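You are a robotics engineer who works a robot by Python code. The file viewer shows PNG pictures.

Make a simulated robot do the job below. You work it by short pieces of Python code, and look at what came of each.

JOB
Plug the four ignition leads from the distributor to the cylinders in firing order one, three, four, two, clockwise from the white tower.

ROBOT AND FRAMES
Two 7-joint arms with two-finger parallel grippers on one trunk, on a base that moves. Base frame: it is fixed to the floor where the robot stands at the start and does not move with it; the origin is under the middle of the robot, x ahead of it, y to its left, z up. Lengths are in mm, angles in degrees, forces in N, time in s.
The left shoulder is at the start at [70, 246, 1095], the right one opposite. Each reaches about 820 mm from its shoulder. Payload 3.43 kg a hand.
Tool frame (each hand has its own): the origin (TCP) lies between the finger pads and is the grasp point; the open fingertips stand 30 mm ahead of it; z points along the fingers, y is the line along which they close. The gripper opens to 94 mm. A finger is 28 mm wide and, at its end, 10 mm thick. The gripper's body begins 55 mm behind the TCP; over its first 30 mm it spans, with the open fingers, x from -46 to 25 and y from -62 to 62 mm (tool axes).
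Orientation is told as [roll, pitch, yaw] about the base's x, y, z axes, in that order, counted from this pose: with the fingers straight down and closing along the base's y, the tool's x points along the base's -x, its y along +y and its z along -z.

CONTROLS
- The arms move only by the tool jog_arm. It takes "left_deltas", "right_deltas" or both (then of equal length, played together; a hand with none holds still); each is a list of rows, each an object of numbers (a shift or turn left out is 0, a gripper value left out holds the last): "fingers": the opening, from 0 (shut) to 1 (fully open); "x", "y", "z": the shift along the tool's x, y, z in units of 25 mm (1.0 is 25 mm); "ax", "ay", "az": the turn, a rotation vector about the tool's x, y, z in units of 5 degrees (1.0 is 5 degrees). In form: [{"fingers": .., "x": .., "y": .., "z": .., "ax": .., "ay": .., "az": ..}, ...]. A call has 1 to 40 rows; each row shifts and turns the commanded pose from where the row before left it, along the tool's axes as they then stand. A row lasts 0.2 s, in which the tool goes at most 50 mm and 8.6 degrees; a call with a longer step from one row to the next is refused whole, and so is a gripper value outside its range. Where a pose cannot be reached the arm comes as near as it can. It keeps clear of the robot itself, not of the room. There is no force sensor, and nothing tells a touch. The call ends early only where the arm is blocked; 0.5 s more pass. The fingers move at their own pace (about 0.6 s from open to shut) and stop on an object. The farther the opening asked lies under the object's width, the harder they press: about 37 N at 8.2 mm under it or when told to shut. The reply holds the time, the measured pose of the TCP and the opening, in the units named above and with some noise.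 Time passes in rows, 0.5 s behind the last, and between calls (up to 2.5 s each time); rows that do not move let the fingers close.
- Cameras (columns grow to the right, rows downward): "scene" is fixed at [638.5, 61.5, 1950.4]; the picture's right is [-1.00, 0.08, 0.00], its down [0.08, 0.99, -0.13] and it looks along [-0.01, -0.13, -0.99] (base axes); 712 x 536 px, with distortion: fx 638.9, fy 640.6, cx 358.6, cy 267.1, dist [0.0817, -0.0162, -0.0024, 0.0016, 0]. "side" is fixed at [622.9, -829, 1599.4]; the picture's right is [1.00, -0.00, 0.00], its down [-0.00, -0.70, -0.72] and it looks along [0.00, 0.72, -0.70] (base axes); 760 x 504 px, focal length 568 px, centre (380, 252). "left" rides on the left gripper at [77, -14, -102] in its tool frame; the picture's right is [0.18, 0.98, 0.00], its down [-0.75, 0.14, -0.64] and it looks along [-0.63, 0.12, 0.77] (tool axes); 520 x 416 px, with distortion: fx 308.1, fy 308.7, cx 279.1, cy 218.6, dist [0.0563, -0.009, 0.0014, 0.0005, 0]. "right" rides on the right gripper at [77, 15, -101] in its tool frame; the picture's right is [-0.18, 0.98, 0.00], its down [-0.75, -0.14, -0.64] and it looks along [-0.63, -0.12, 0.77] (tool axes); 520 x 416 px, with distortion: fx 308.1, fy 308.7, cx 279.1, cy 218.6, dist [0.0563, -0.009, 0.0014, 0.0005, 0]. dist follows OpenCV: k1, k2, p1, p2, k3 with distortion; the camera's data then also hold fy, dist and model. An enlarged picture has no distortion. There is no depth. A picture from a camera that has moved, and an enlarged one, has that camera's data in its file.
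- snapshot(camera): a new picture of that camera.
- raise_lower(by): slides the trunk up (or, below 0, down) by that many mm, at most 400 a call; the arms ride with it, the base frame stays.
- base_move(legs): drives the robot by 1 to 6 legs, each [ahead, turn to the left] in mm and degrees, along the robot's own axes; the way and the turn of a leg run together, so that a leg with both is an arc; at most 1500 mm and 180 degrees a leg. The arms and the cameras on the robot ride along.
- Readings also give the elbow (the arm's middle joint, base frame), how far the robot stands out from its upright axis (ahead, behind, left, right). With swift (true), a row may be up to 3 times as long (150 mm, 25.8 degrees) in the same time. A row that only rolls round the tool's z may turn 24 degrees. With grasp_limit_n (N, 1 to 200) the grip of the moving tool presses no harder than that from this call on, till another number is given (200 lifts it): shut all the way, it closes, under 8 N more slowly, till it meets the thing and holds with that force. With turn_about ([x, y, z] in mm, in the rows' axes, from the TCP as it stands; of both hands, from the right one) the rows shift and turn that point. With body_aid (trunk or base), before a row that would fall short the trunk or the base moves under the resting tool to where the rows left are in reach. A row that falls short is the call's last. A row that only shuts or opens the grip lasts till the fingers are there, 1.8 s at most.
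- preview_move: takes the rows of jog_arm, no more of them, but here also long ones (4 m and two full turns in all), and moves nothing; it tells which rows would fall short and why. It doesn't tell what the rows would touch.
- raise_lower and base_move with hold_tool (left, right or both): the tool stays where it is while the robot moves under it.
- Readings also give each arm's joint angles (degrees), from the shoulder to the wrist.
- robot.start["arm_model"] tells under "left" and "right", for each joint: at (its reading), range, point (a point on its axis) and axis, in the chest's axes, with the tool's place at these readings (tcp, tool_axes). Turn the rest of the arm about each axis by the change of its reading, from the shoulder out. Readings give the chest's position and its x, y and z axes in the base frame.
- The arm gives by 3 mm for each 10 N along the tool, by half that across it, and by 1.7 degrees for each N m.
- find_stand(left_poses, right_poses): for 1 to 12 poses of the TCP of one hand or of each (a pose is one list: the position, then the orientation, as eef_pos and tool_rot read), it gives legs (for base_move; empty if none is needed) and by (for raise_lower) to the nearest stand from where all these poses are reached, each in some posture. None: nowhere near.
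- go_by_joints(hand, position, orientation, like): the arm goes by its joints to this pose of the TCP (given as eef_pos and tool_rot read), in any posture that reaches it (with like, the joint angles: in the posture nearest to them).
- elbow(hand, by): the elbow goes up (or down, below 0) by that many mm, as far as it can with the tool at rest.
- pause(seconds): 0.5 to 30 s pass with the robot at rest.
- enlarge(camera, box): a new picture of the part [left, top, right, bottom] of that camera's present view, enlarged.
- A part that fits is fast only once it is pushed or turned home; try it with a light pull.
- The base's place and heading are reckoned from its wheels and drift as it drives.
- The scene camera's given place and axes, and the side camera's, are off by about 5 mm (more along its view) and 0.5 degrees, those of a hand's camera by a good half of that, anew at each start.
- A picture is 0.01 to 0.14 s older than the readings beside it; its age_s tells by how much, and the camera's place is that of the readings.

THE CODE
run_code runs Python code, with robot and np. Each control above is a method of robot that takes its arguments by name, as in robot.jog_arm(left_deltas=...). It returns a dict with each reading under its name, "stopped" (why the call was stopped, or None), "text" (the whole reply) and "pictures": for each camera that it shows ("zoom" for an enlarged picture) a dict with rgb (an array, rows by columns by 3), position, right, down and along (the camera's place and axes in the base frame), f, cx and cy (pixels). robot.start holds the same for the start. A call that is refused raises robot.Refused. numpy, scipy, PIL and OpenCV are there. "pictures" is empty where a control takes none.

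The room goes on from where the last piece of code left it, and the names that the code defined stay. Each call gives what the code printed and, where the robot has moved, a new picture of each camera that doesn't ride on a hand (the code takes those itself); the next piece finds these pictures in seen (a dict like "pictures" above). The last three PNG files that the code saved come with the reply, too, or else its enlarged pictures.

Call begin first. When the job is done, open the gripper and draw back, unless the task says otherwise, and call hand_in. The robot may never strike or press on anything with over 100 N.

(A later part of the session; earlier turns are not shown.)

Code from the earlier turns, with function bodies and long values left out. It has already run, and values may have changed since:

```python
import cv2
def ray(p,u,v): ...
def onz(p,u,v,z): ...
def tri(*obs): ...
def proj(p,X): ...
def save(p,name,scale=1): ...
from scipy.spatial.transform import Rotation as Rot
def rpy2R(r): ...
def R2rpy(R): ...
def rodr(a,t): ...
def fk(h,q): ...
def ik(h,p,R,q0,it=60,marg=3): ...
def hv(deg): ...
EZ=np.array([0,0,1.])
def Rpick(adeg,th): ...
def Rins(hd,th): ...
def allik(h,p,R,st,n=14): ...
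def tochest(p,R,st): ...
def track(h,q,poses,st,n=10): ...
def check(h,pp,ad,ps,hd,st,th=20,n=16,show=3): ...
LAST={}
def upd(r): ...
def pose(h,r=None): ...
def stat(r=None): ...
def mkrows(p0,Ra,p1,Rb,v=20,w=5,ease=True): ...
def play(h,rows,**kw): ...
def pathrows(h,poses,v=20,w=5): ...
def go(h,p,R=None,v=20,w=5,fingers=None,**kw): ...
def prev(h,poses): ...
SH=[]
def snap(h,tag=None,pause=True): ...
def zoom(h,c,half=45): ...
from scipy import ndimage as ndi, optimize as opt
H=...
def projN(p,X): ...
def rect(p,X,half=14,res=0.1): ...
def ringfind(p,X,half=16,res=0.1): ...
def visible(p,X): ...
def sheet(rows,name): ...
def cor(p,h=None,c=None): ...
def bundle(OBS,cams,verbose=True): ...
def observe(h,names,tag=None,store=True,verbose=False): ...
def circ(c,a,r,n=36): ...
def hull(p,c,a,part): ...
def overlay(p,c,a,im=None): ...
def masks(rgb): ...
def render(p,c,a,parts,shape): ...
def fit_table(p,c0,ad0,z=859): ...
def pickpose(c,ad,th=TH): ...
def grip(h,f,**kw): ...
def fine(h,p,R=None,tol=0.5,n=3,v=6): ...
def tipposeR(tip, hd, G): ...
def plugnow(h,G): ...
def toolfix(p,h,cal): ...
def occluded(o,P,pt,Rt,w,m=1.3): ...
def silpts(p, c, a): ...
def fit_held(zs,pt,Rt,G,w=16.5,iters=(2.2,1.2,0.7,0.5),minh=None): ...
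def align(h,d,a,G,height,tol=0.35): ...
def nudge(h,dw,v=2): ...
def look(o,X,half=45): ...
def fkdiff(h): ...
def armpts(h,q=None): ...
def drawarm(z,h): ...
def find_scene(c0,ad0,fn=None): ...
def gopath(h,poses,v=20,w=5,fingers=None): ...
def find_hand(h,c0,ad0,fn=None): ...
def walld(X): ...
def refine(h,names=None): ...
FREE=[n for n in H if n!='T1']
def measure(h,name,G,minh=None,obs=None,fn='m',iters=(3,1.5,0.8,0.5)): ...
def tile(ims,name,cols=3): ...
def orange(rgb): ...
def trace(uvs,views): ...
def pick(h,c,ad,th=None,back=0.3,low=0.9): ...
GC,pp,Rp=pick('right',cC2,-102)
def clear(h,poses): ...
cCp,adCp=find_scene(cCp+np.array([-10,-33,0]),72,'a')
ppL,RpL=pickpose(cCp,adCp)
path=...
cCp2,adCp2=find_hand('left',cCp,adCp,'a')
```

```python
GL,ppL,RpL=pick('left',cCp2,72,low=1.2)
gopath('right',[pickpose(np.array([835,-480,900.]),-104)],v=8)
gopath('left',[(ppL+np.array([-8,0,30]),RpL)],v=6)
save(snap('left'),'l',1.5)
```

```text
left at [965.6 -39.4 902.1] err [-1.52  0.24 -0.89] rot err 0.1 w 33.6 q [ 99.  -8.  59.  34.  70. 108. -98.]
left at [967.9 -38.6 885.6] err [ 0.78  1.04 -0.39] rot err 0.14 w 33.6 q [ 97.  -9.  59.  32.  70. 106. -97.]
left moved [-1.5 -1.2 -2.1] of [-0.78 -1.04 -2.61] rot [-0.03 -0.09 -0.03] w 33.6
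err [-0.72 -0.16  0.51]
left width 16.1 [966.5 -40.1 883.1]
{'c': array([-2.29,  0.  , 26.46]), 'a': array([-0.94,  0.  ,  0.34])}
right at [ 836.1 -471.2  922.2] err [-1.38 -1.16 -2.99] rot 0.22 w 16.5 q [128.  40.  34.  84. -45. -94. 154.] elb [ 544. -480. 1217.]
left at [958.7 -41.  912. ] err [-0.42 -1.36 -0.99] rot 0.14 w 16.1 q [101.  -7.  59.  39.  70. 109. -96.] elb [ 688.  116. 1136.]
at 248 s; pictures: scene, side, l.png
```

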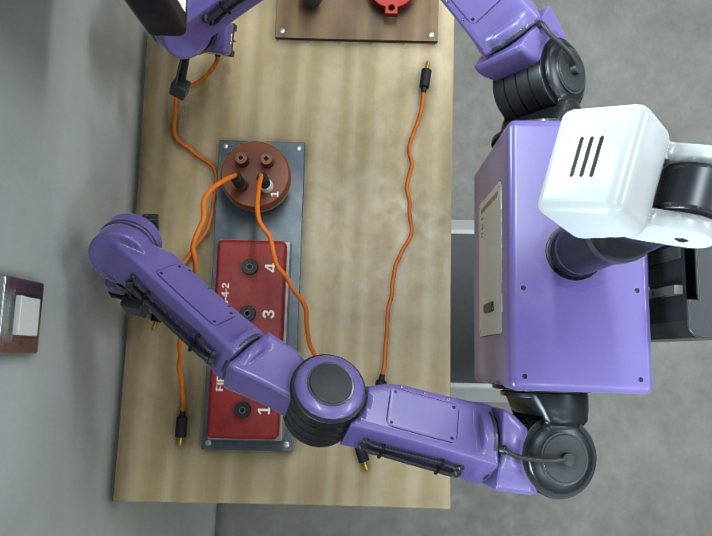

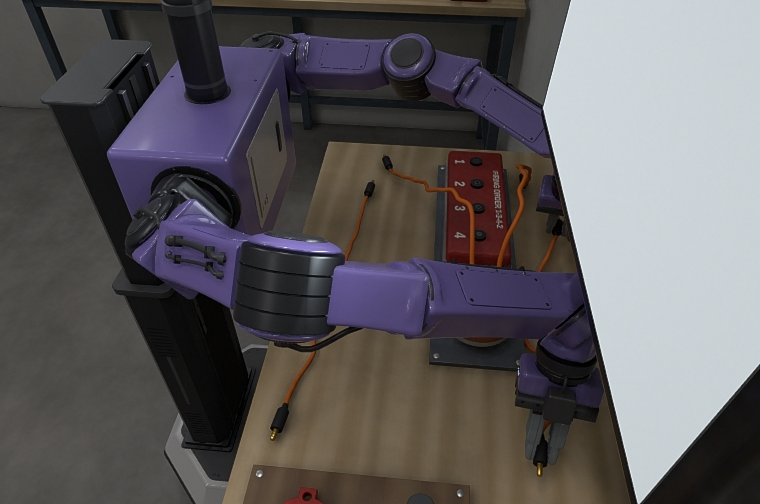

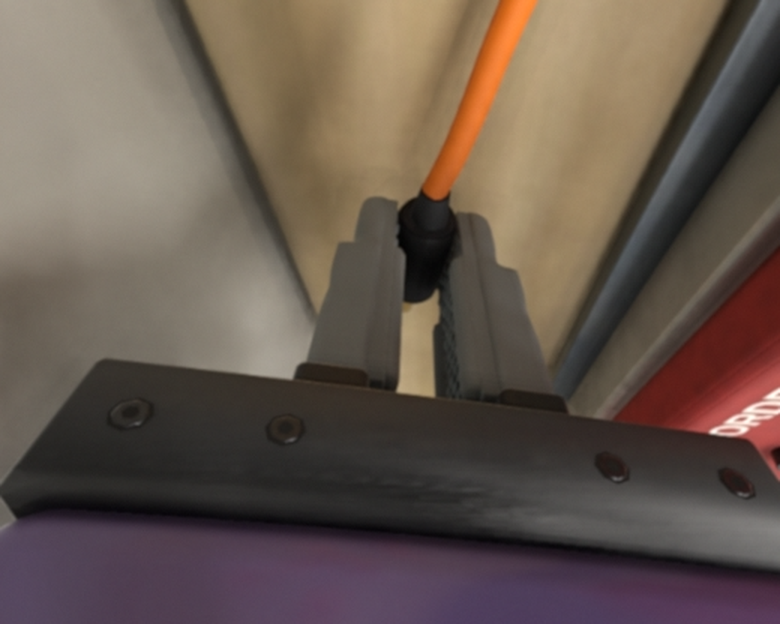

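```python
def both(pl,pr,v=10,w=3):
    (p0,Ra),(q0,Rb)=pose('left'),pose('right');L=[];Rr=[]
    for (p1,R1),(q1,R2) in zip(pl,pr):
        n=max(len(mkrows(p0,Ra,p1,R1,v,w,False)),len(mkrows(q0,Rb,q1,R2,v,w,False)))
        for out,a,A_,b,B_ in((L,p0,Ra,p1,R1),(Rr,q0,Rb,q1,R2)):
            d=np.array(b,float)-a;rv=Rot.from_matrix(A_.T@B_).as_rotvec();R=A_.copy()
            for i in range(n):
                l=R.T@d/n/25;an=np.degrees(rv)/n/5
                out.append(dict(x=float(l[0]),y=float(l[1]),z=float(l[2]),ax=float(an[0]),ay=float(an[1]),az=float(an[2])));R=R@Rot.from_rotvec(rv/n).as_matrix()
        p0,Ra,q0,Rb=np.array(p1,float),R1,np.array(q1,float),R2
    for i in range(0,len(L),40):
        r=upd(robot.jog_arm(left_deltas=L[i:i+40],right_deltas=Rr[i:i+40]))
        if r['stopped']: print('STOPPED',r['stopped']);break
    for h,t in(('left',pl[-1]),('right',pr[-1])): print(h,pose(h)[0],'err',pose(h)[0]-t[0],LAST[h+'_grip_width'],np.round(LAST[h+'_joint angles']))
pl=[(np.array([950,-33,955.]),Rpick(78,20)),(np.array([938,-18,1050.]),Rpick(82,20))]
pr=[pickpose(np.array([895,-500,905.]),-97),pickpose(np.array([900,-480,935.]),-96)]
pl2=[tipposeR([905,20,1030],-85,GL)];pr2=[tipposeR([890,-375,965],78,GC)]
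clear('left',pl+pl2);clear('right',pr+pr2);prev('left',pl+pl2);prev('right',pr+pr2)
both(pl,pr)
```

```text
clear wall 22 switch 21 panel 999 lowest 955
clear wall 26 switch 276 panel 52 lowest 965
every row is in reach
every row is in reach
left [ 938.6  -17.  1052.2] err [0.6 1.  2.2] 16.1 [ 117.   -4.   57.   41.   72.  126. -101.]
right [ 900.6 -469.7  962.4] err [-0.47  0.1   2.21] 16.5 [121.  31.  40.  65. -40. -98. 140.]
at 252 s; pictures: scene, side
```

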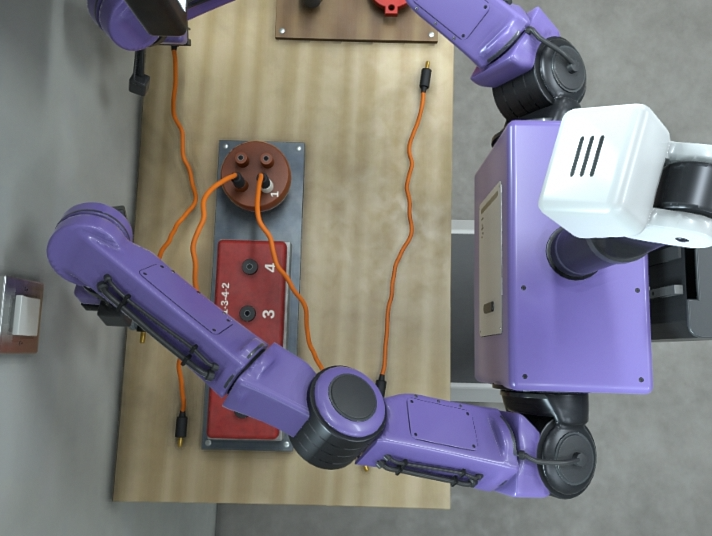

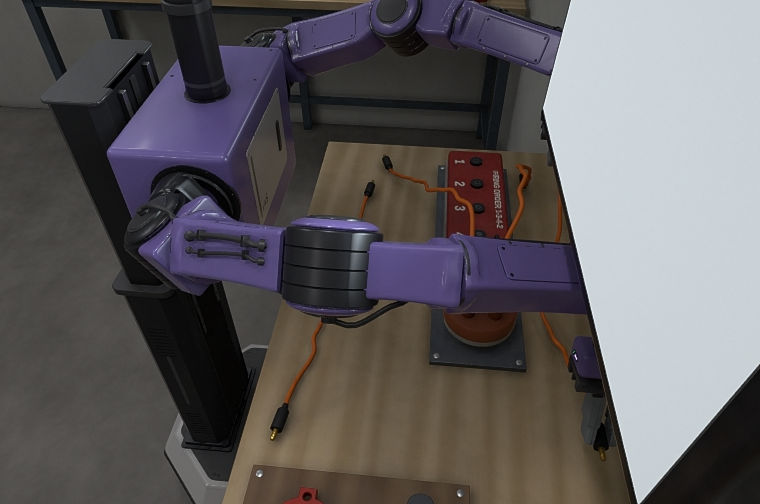

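```python
both(pl2,pr2,v=10,w=3)
save(snap('left'),'l',1.5);save(snap('right'),'r',1.5)
```

```text
left [ 904.3   45.4 1071.9] err [ 1.4   1.39 -1.26] 16.1 [ 80.  56. 110.  92. 122.  64. -76.]
right [ 884.7 -398.1 1006.4] err [-0.31  0.37 -0.48] 16.5 [102.  57.  67.  63.  21. -94. 113.]
at 260 s; pictures: scene, side, l.png, r.png
```

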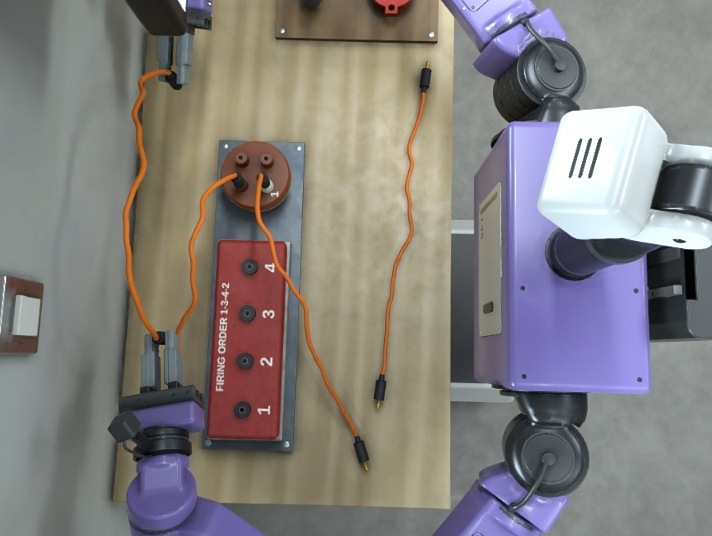

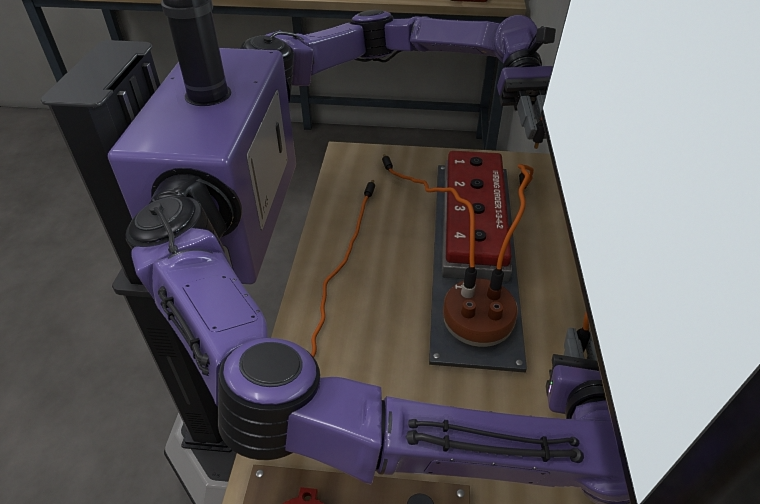

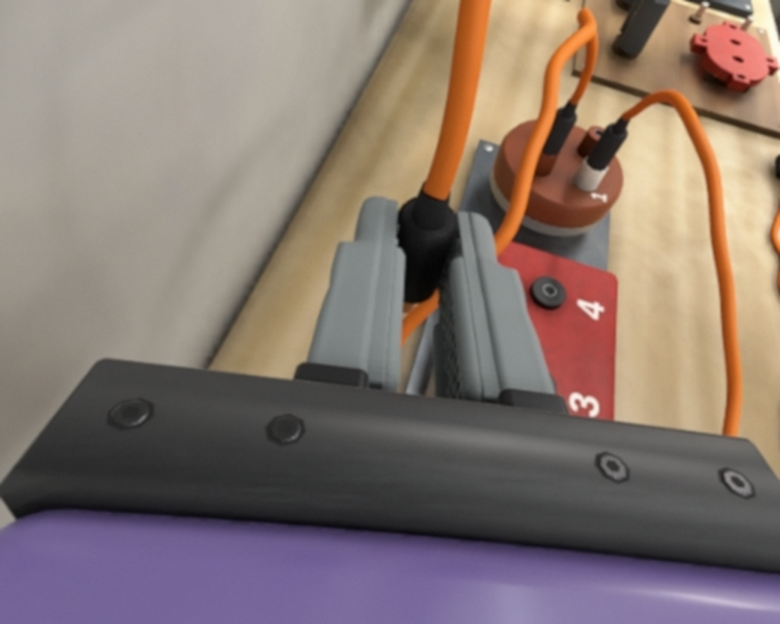

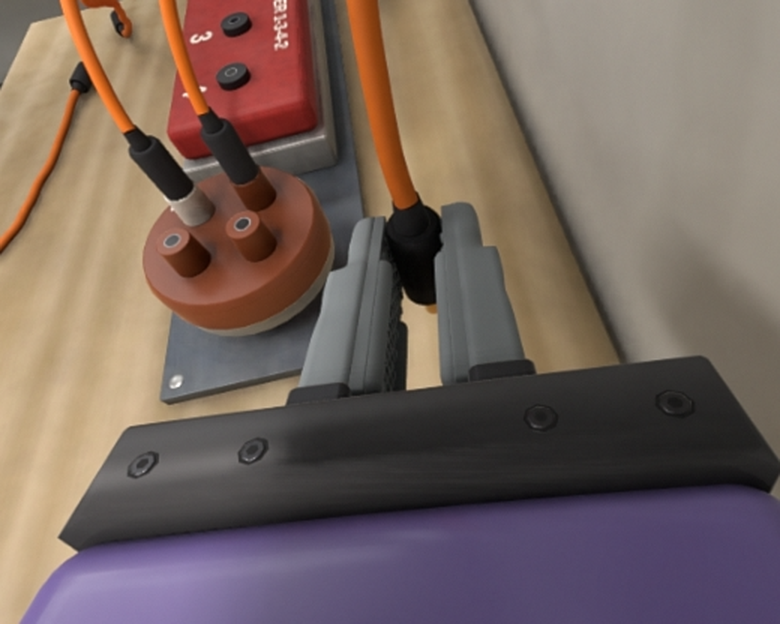

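```python
pl=[tipposeR([840,50,1030],-82,GL),tipposeR([825,70,1030],-82,GL)]
pr=[tipposeR([825,-325,968],75,GC),tipposeR(H['T4']+EZ*20,75,GC)]
clear('left',pl);clear('right',pr);prev('left',pl);prev('right',pr)
both(pl,pr,v=8)
pt,Rt=tipposeR(H['T4']+EZ*8,75,GC);nudge('right',pt-pose('right')[0],v=3)
d,a,G1=measure('right','T4',GC,obs=['scene']);save(snap('left'),'l',1.5)
```

```text
clear wall 95 switch 96 panel 999 lowest 1046
clear wall 63 switch 324 panel 108 lowest 975
every row is in reach
every row is in reach
left [ 819.7   91.6 1071.6] err [-1.95 -2.27 -1.56] 16.1 [ 76.  77. 113. 114. 128.  57. -71.]
right [ 798.5 -285.8 1001.3] err [-0.22  2.48  0.52] 16.5 [112.  74.  61. 106.   0. -59. 111.]
right moved [  0.5  -4.1 -13.3] of [  0.22  -2.48 -12.52] rot [ 0.  -0.   0.1] w 16.5
 refine right ['c4', 'c3'] [-0.48 -0.37 -0.33  0.1  -0.06  0.  ] res 0.1149079678602443
 fit x [0.06 0.05 0.06] [1.47 2.08] n [15, 36] med 0.05710391255234071
 tip-hole [ 0.39 -2.69  7.55] tilt [ 0.91 -2.49] G {'c': array([-1.15,  0.06, 25.91]), 'a': array([-0.95,  0.03,  0.31])}
at 267 s; pictures: scene, side, m.png, l.png
```

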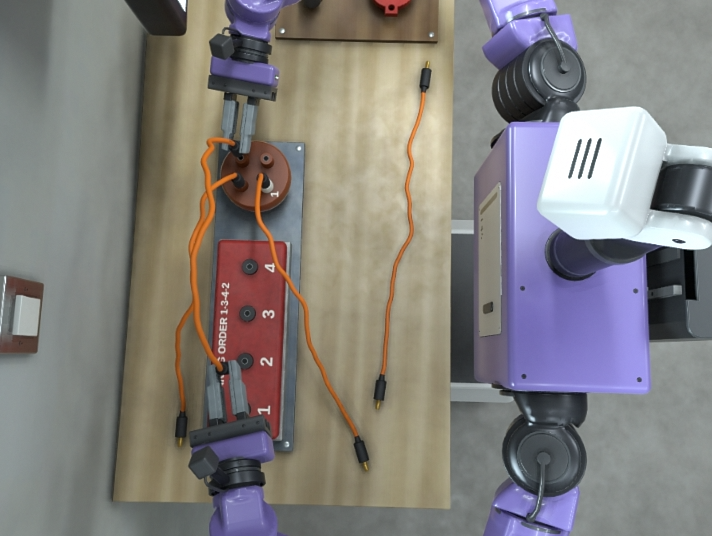

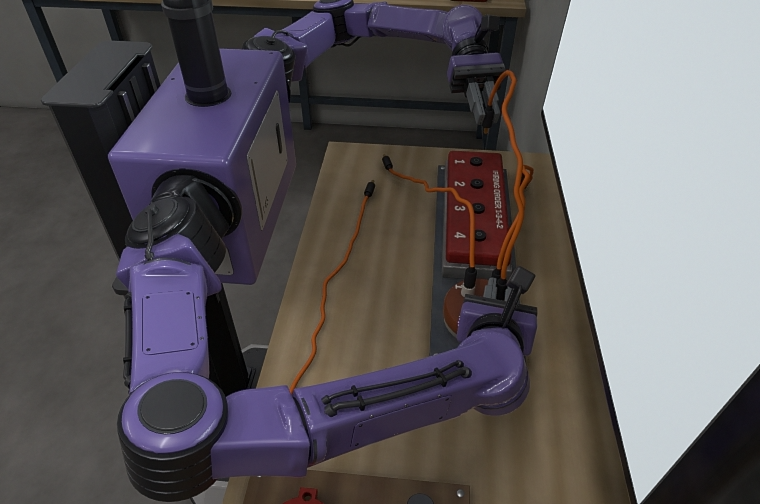

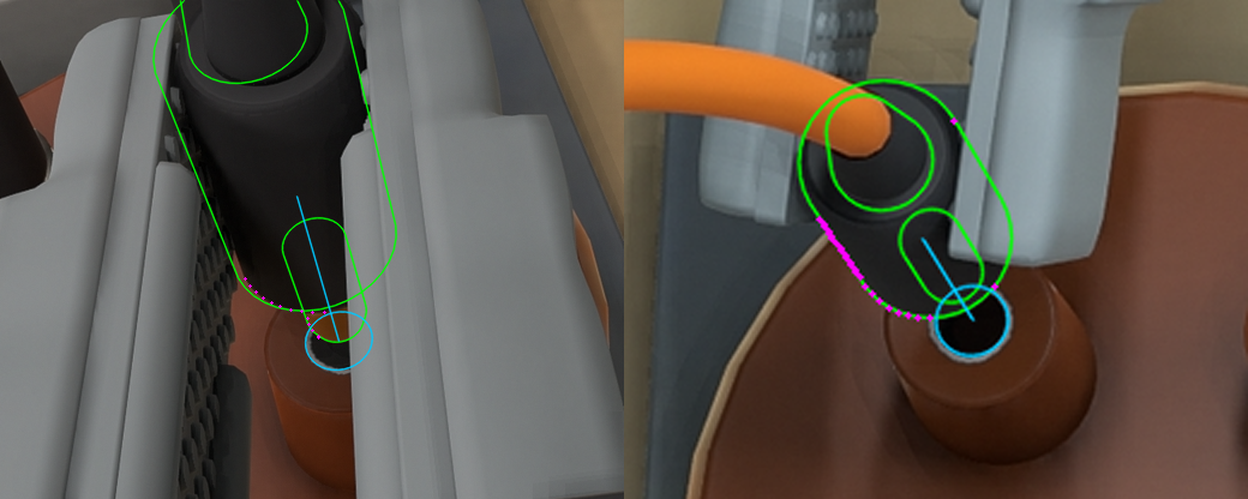

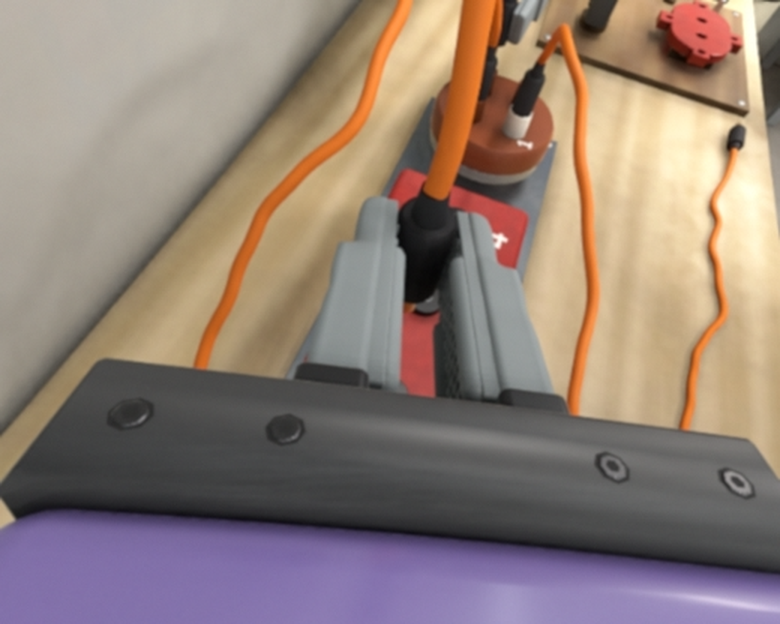

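```python
import inspect
def fit_held(zs,pt,Rt,G,w=16.5,iters=(2.2,1.2,0.7,0.5),minh=None):
    c0=pt+Rt@G['c'];a0=Rt@G['a'];e1=Rt[:,1];e2=np.cross(a0,e1);x=np.zeros(5)
    def par(x):
        a=a0+e1*x[3]+e2*x[4];return c0+e1*x[0]+e2*x[1]+a0*x[2],a/np.linalg.norm(a)
    labs=[ndi.gaussian_filter(cv2.cvtColor(z['rgb'],cv2.COLOR_RGB2LAB).astype(float)*[.7,1.6,1.6],(1,1,0)) for z in zs]
    for rngmm in iters:
        c,a=par(x);M=[]
        for zi,(z,lab) in enumerate(zip(zs,labs)):
            S=silpts(z,c,a);P=np.array([c+a*s+r*X for _,s,r,X in S]);occ=occluded(z['position'],P,pt,Rt,w)
            hb=hull(z,c,a,'body');hp=hull(z,c,a,'pin');k=z['f']/np.linalg.norm(c+a*20-z['position'])
            for (part,s,r,X),Pw,oc in zip(S,P,occ):
                if oc or (minh is not None and Pw[2]<minh): continue
                if z['h']=='scene' and part=='body' and s<8: continue
                uv=proj(z,Pw);t=tuple(map(float,uv))
                if part=='pin' and cv2.pointPolygonTest(hb,t,True)>-0.8*k: continue
                hl=hb if part=='body' else hp
                g=np.array([cv2.pointPolygonTest(hl,(t[0]-2,t[1]),True)-cv2.pointPolygonTest(hl,(t[0]+2,t[1]),True),cv2.pointPolygonTest(hl,(t[0],t[1]-2),True)-cv2.pointPolygonTest(hl,(t[0],t[1]+2),True)])
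                if np.linalg.norm(g)<1: continue
                g/=np.linalg.norm(g);ts=np.arange(-rngmm*k-2,rngmm*k+2.1,.5);Q=uv+np.outer(ts,g)
                if Q.min()<2 or Q[:,0].max()>lab.shape[1]-3 or Q[:,1].max()>lab.shape[0]-3: continue
                V=np.stack([ndi.map_coordinates(lab[...,i],[Q[:,1],Q[:,0]],order=1) for i in range(3)],1);D=V[4:]-V[:-4]
                sc=(D[:,0]+.3*np.abs(D[:,1:]).sum(1))*(V[:-4,0]<62) if part=='body' else (-D[:,2]+.25*np.abs(D[:,0])+.5*np.abs(D[:,1]))*(V[:-4,2]>1.6*138)
                i=sc.argmax()
                if sc[i]<4 or i in(0,len(sc)-1): continue
                M.append((zi,s,r,X,Q[i+2],g,k))
        def res(x):
            c,a=par(x);r=np.array([(proj(zs[zi],c+a*s+r*X)-q)@g/k/0.25 for zi,s,r,X,q,g,k in M])
            return np.r_[np.sign(r)*np.sqrt(np.log1p(r*r)),x/np.array([.3,1.5,1.5,.003,.015])]
        s=opt.least_squares(res,x);x=s.x
    c,a=par(x);ims=[]
    for zi,z in enumerate(zs):
        im=overlay(z,c,a)
        for m in M:
            if m[0]==zi: cv2.circle(im,tuple(np.round(m[4]).astype(int).tolist()),1,(255,0,255),-1)
        ims.append(im)
    print(' fit x',x[:3],np.degrees(x[3:]),'n',[sum(m[0]==i for m in M) for i in range(len(zs))],'med',np.median(np.abs(s.fun[:-5]))*.25)
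    return c,a,ims
nudge('right',[-0.2,1.8,-3.5])
d,a,G1=measure('right','T4',GC,obs=['scene'])
```

```text
right moved [-0.5  2.6 -3.9] of [-0.2  1.8 -3.5] rot [0. 0. 0.] w 16.5
 refine right ['c4', 'c3'] [-0.97  0.09 -0.52  0.15 -0.15 -0.02] res 0.31908081303917446
 fit x [ 0.75 -0.22 -0.56] [0.07 0.08] n [11, 19] med 0.08575930596479853
 tip-hole [-0.66  1.09  4.2 ] tilt [ 0.03 -0.12] G {'c': array([-0.47,  0.75, 25.95]), 'a': array([-0.94,  0.  ,  0.34])}
at 268 s; pictures: scene, side, m.png
```

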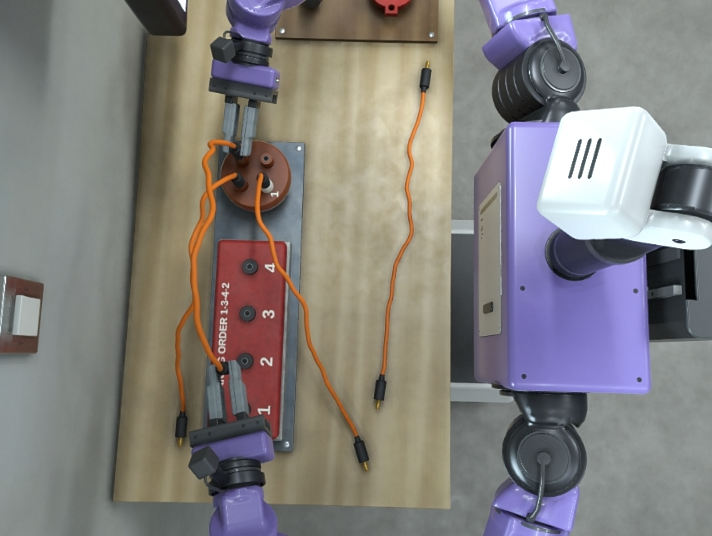

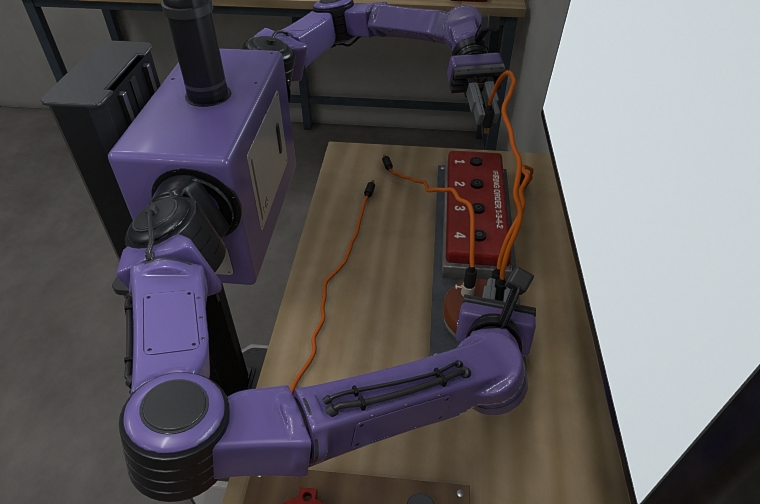

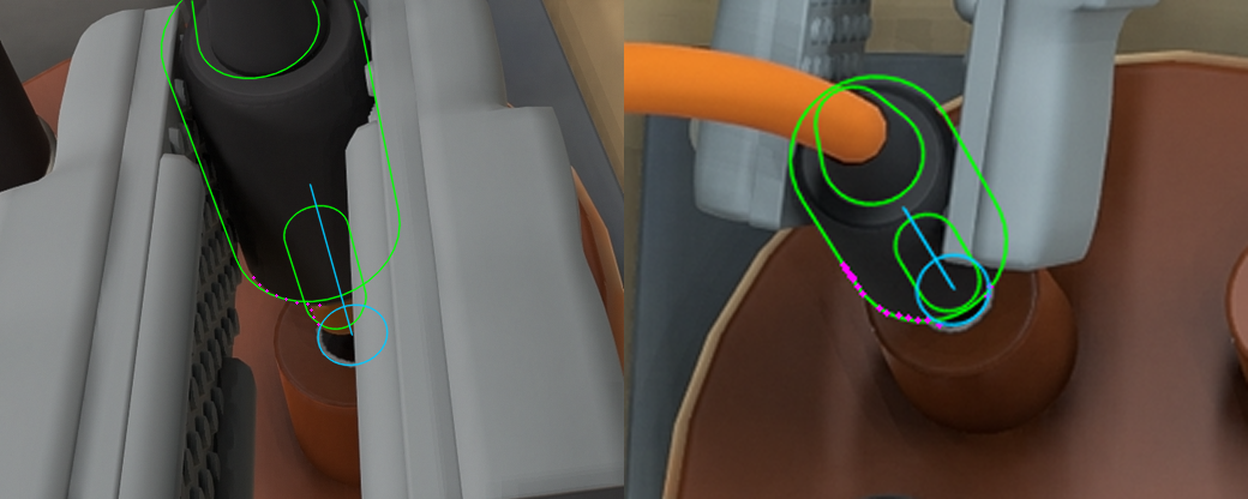

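```python
nudge('right',[0.5,-0.6,-2]);nudge('right',[0,0,-7])
print(pose('right')[0],LAST['right_tool_rot'])
d,a,G2=measure('right','T4',GC,obs=['scene'],minh=H['T4'][2]+1)
```

```text
right moved [ 1.7 -1.4 -1.2] of [ 0.5 -0.6 -2. ] rot [ 0.1  -0.03  0.  ] w 16.5
right moved [-1.3  0.2 -7.4] of [ 0.  0. -7.] rot [0.04 0.17 0.17] w 16.5
[ 798.8 -288.7  975. ] [-0.2, 69.9, -105.1]
 refine right ['c4'] [-0.15 -0.35 -0.2   0.06 -0.03 -0.  ] res 0.03269323521874294
 fit x [ 0.13 -0.3  -1.16] [ 0.01 -0.07] n [10, 22] med 0.08502977982880552
 tip-hole [ 0.29  0.3  -4.13] tilt [-0.03  0.15] G {'c': array([ 0.12,  0.13, 25.82]), 'a': array([-0.94,  0.  ,  0.34])}
at 271 s; pictures: scene, side, m.png
```

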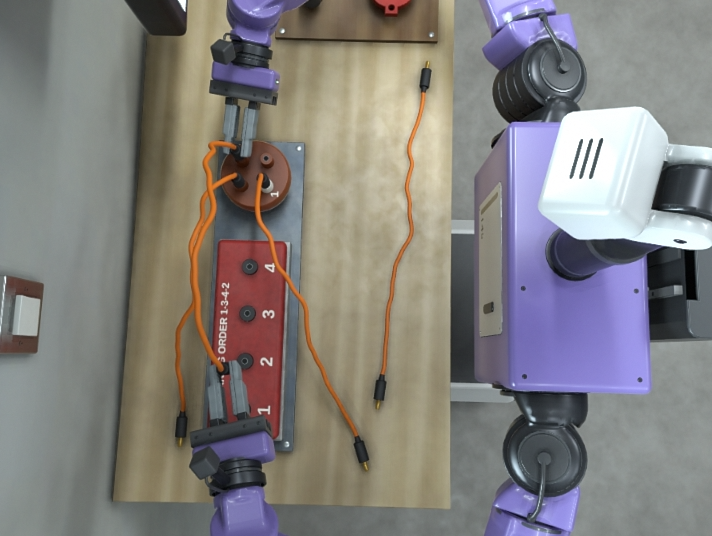

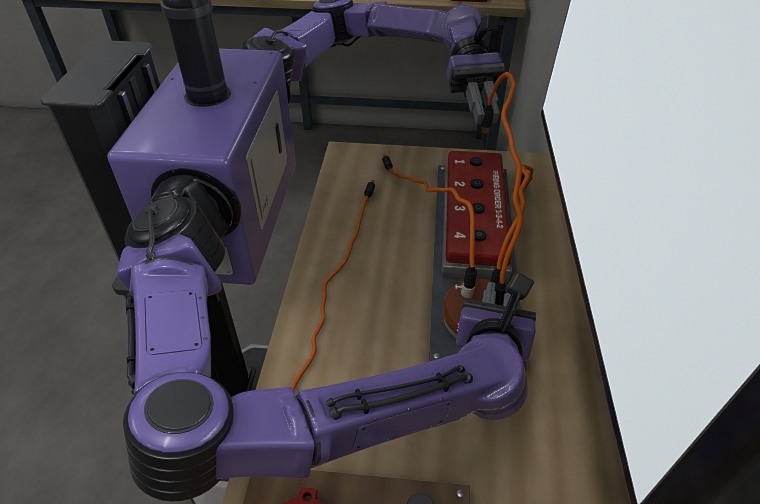

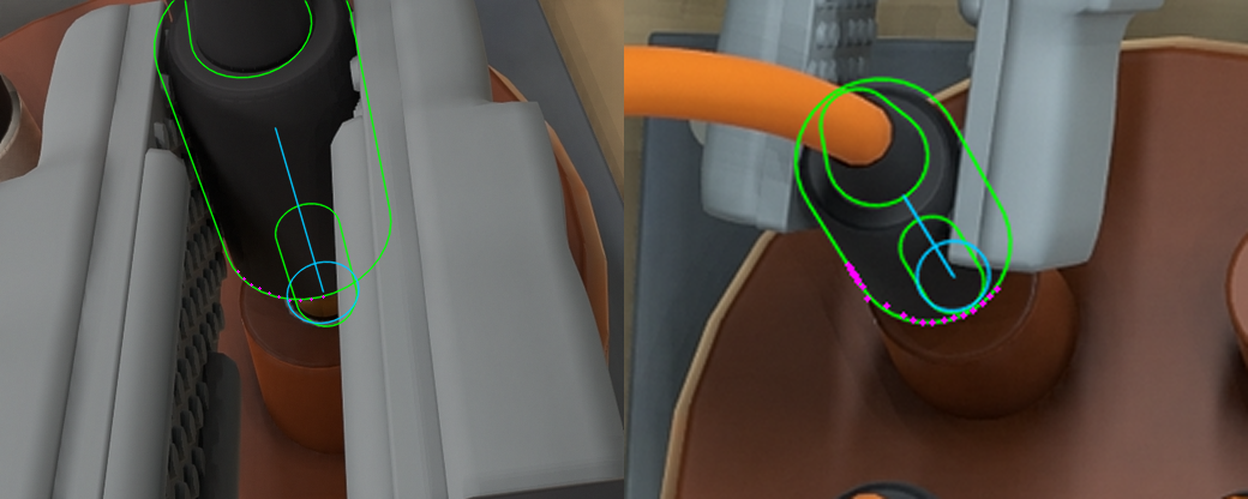

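```python
def press(h,name,depth,viewer,maxover=14):
    z0=pose(h)[0][2];need=16-depth;cmd=0;ims=[]
    st=max(need-5,2);nudge(h,[0,0,-st]);cmd+=st
    while cmd<need+maxover-1:
        nudge(h,[0,0,-3]);cmd+=3;upd(robot.pause(seconds=0.5));got=z0-pose(h)[0][2]
        print('   cmd %.1f got %.1f need %.1f'%(cmd,got,need),LAST[h+'_tool_rot'])
        if got>need-1.0:
            nudge(h,[0,0,-2]);cmd+=2;got=z0-pose(h)[0][2];print('   last: cmd %.1f got %.1f'%(cmd,got));break
    return cmd-got
def view(o,X,half=50):
    if o in('scene','side'):
        z=cor(zoom(o,proj(cor(seen[o],o),X),60));u,v=proj(z,X).astype(int);im=z['rgb']
        u=min(max(u,163),im.shape[1]-163);v=min(max(v,130),im.shape[0]-130)
        return cv2.resize(im[v-130:v+130,u-163:u+163],(520,416),interpolation=cv2.INTER_CUBIC)
    return look(o,X,half)['rgb']
over=press('right','T4',4.1,None);print('over',over)
tile([view('right',H['T4']+EZ*15,62),view('scene',H['T4']+EZ*15)],'a')
```

```text
right moved [-0.1  1.2 -3.3] of [ 0.   0.  -6.9] rot [-0.04 -0.13  0.02] w 16.5
right moved [-0.2 -0.6 -1.8] of [ 0.  0. -3.] rot [ 0.26 -0.21 -0.08] w 16.5
   cmd 9.9 got 5.1 need 11.9 [0.7, 70.3, -104.3]
right moved [ 0.4 -0.8 -2.9] of [ 0.  0. -3.] rot [ 0.29 -0.07 -0.1 ] w 16.5
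   cmd 12.9 got 8.3 need 11.9 [0.8, 70.6, -104.3]
right moved [ 0.9  0.6 -4.2] of [ 0.  0. -3.] rot [-0.19  0.08 -0.01] w 16.5
   cmd 15.9 got 12.6 need 11.9 [0.7, 70.5, -104.4]
right moved [-0.1 -0.1  0. ] of [ 0.  0. -2.] rot [ 0.09 -0.06 -0.09] w 16.5
   last: cmd 17.9 got 12.6
over 5.299999999999976
at 277 s; pictures: scene, side, a.png
```

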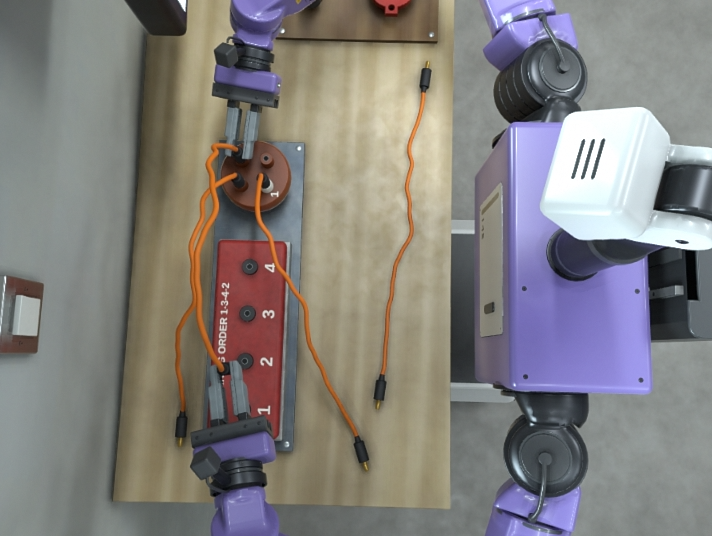

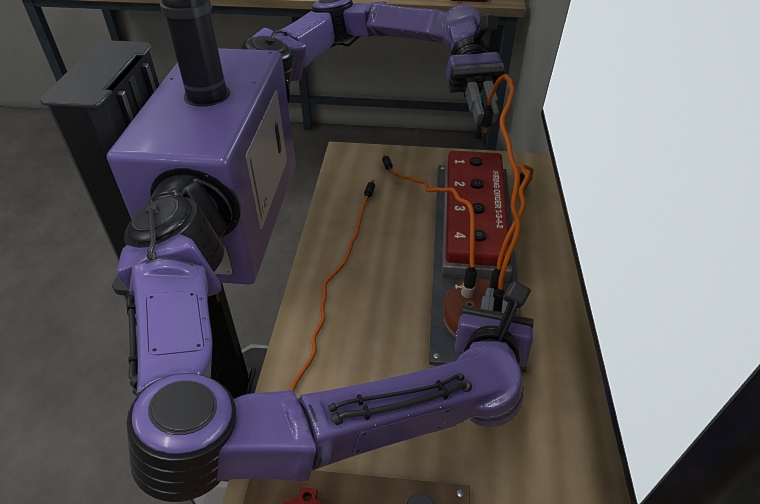

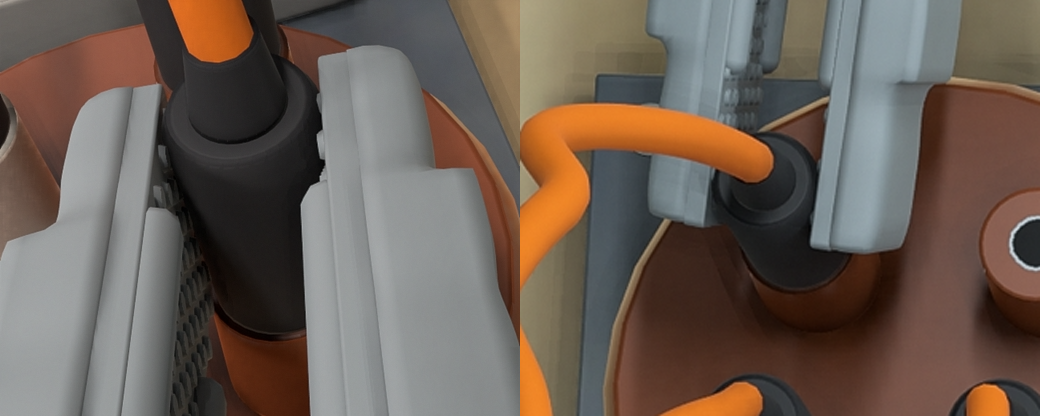

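```python
def release(h,over,back=75,f=0.29,up=10):
    z0=pose(h)[0][2];nudge(h,[0,0,over+3.5]);upd(robot.pause(seconds=0.5));rise=pose(h)[0][2]-z0;print('rise under pull',rise,LAST[h+'_tool_rot'])
    if rise>1.8: print('NOT HELD');return False
    nudge(h,[0,0,-3]);grip(h,f)
    pt,Rt=pose(h);go(h,pt-Rt[:,2]*back+EZ*up,Rt,v=8);return True
ok=release('right',over)
tile([view('right',H['T4']+EZ*15,60),view('scene',H['T4']+EZ*15)],'a');FREE.remove('T4')
```

```text
right moved [0.5 0.4 0.5] of [0.  0.  8.8] rot [-0.77  0.62  0.23] w 16.5
rise under pull 0.5 [-0.5, 69.6, -105.4]
right moved [ 0.  -0.1  0. ] of [ 0.  0. -3.] rot [ 0.07 -0.13  0.02] w 16.5
right width 27.4 [ 799.8 -288.   964. ]
right at [ 780.7 -356.9  999.4] err [-0.79 -0.89 -0.37] rot err 0.0 w 27.4 q [112.  81.  62. 101.   3. -72. 113.]
at 284 s; pictures: scene, side, a.png
```

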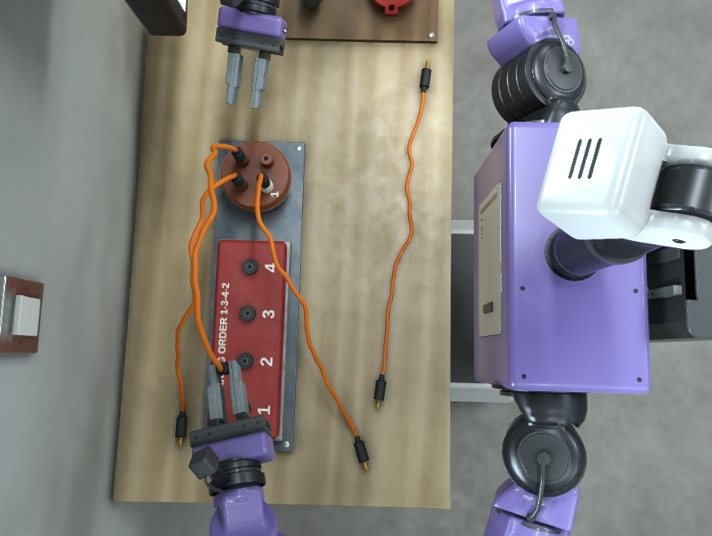

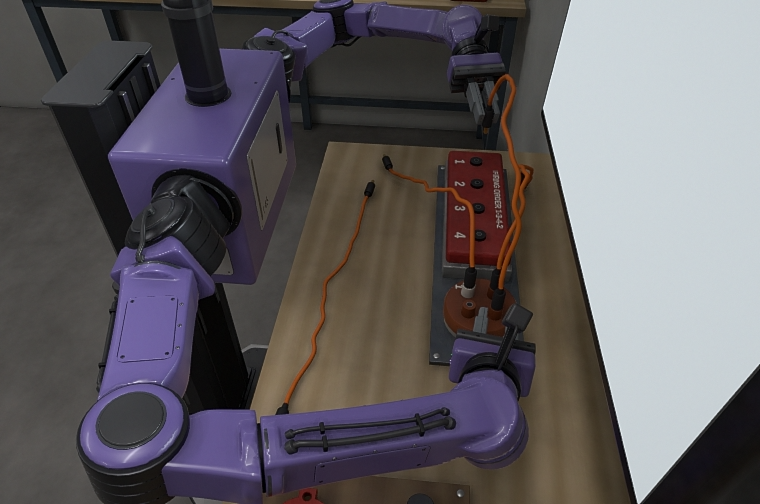

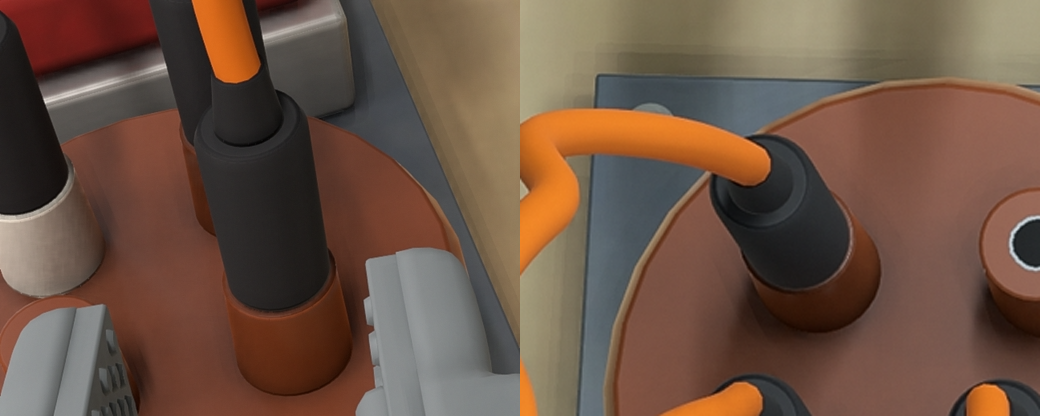

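```python
path=[tipposeR([812,-20,1000],-82,GL),tipposeR(H['c4']+EZ*22,-82,GL)]
clear('left',path);r=prev('left',path+[tipposeR(H['c4']-EZ*25,-82,GL)])
if 'every row' in r['text']:
    gopath('left',path,v=8)
    pt,Rt=tipposeR(H['c4']+EZ*9,-82,GL);nudge('left',pt-pose('left')[0],v=3)
    d,a,G1=measure('left','c4',GL,obs=['side','scene']);save(snap('right'),'r',1.5)
```

```text
clear wall 187 switch 176 panel 999 lowest 966
every row is in reach
left at [798.9 -62.1 993.5] err [-0.8   1.98  1.93] rot 0.32 w 16.1 q [ 76.  56. 100. 118. 108.  30. -44.] elb [ 616.  408. 1052.]
left moved [  2.8  -4.  -15.3] of [  0.8   -1.98 -14.93] rot [-0.1   0.02 -0.09] w 16.1
 refine left [] [0. 0. 0. 0. 0. 0.] res None
 fit x [ 0.58  1.26 -1.59] [0.1  0.95] n [10, 93, 13] med 0.06830484938284778
 tip-hole [ 1.13 -0.55 10.14] tilt [-0.22  0.63] G {'c': array([-1.22,  0.58, 24.73]), 'a': array([-0.95,  0.  ,  0.32])}
at 292 s; pictures: scene, side, m.png, r.png
```

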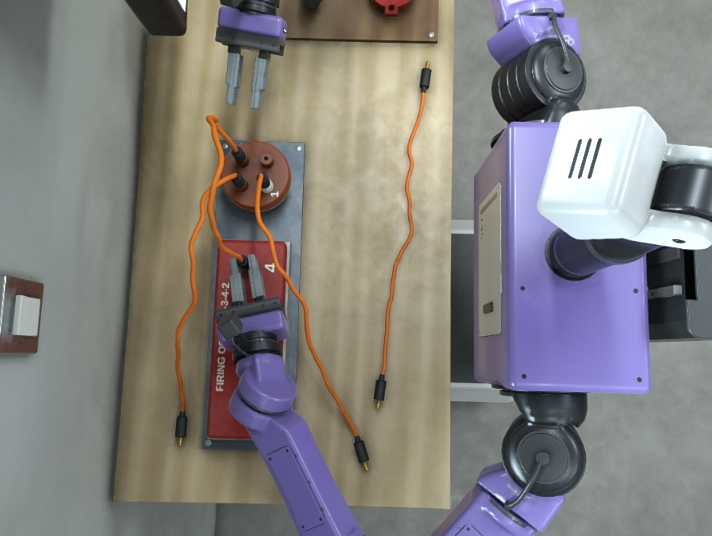

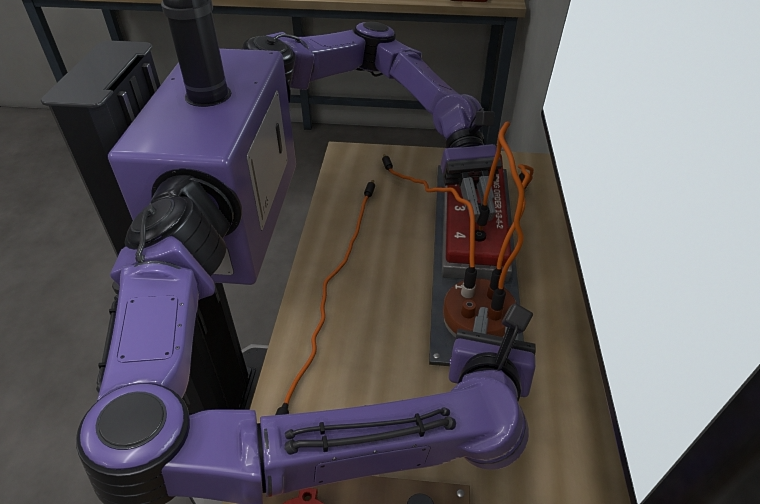

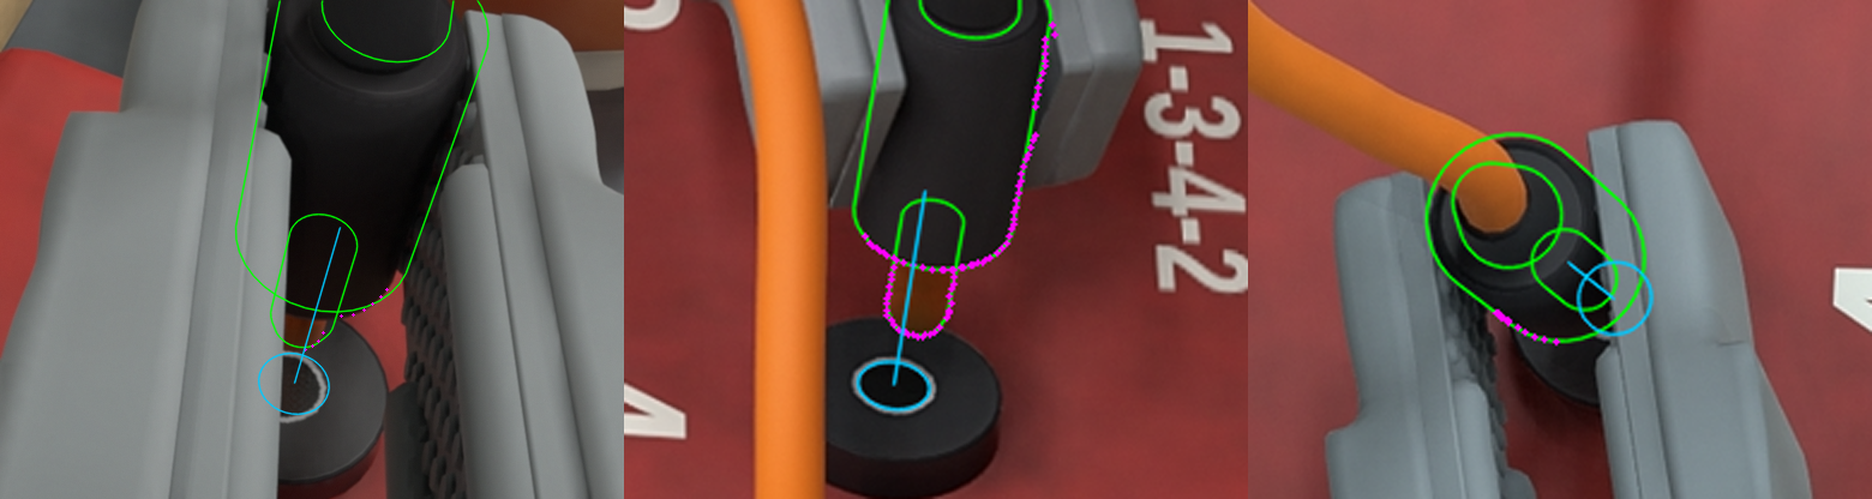

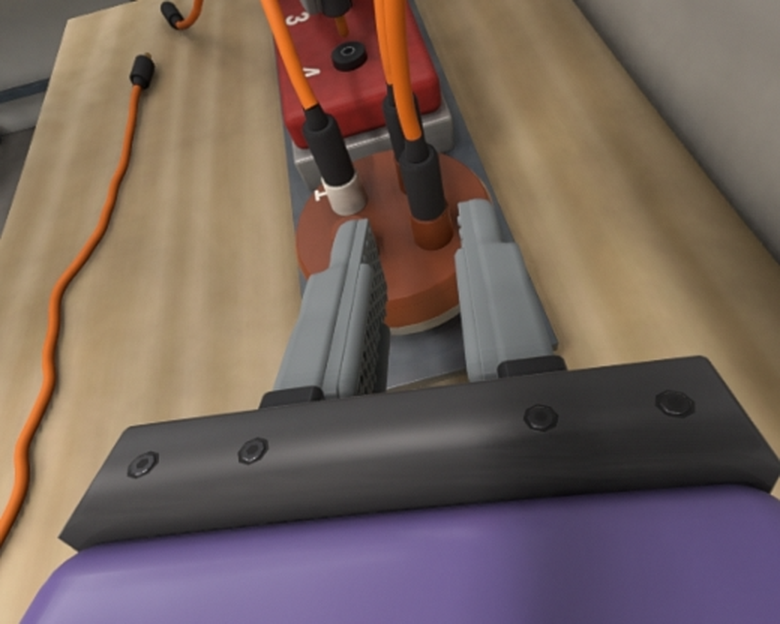

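```python
nudge('left',[-0.8,0.3,-6.5])
d,a,G2=measure('left','c4',G1,obs=['side','scene','right'])
```

```text
left moved [-0.4  0.3 -6.2] of [-0.8  0.3 -6.5] rot [0. 0. 0.] w 16.1
 refine left [] [0. 0. 0. 0. 0. 0.] res None
 refine right ['c4'] [-0.23 -0.07 -0.08  0.02 -0.04 -0.02] res 0.024029158017250606
 fit x [ 0.1  -0.39 -0.01] [-0.07 -0.12] n [5, 91, 7, 63] med 0.07724721417785071
 tip-hole [ 0.62 -0.71  3.85] tilt [-0.14  0.52] G {'c': array([-1.08,  0.68, 25.1 ]), 'a': array([-0.95,  0.  ,  0.33])}
at 294 s; pictures: scene, side
```

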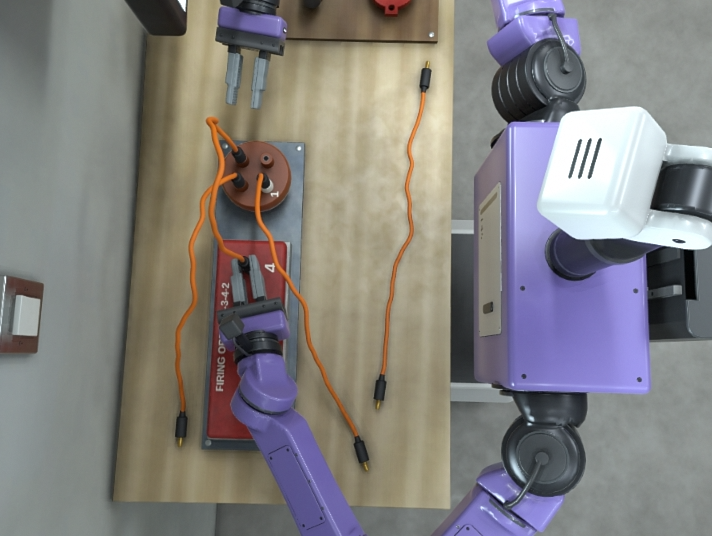

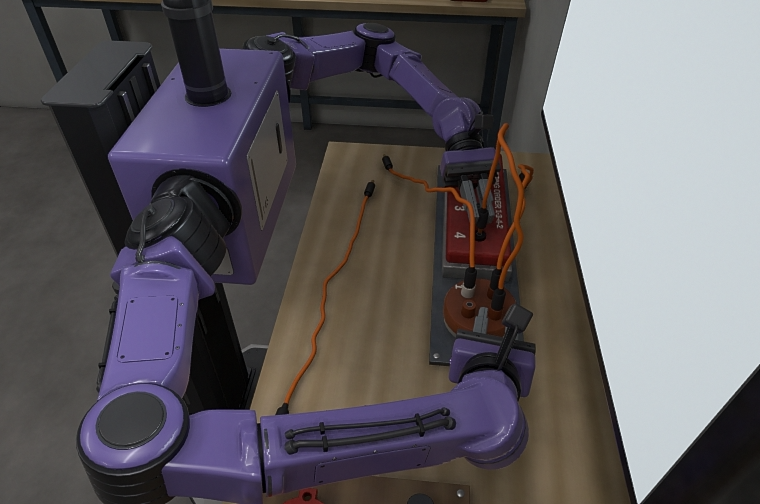

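```python
nudge('left',[-0.5,0.5,-2]);nudge('left',[0,0,-6.5])
d,a,G3=measure('left','c4',G2,obs=['side','right'],minh=H['c4'][2]+1)
```

```text
left moved [-1.8  1.7 -3.4] of [-0.5  0.5 -2. ] rot [ 0.   -0.03 -0.01] w 16.1
left moved [ 1.9 -0.7 -5.7] of [ 0.   0.  -6.5] rot [-0.1  -0.01  0.  ] w 16.1
 refine left [] [0. 0. 0. 0. 0. 0.] res None
 refine right [] [0. 0. 0. 0. 0. 0.] res None
 fit x [ 0.4   0.39 -0.42] [-0.05 -1.05] n [10, 49, 43] med 0.12348908416312587
 tip-hole [ 0.5  -0.06 -5.21] tilt [ 0.17 -0.8 ] G {'c': array([-0.82,  1.08, 24.59]), 'a': array([-0.94, -0.  ,  0.34])}
at 297 s; pictures: scene, side, m.png
```

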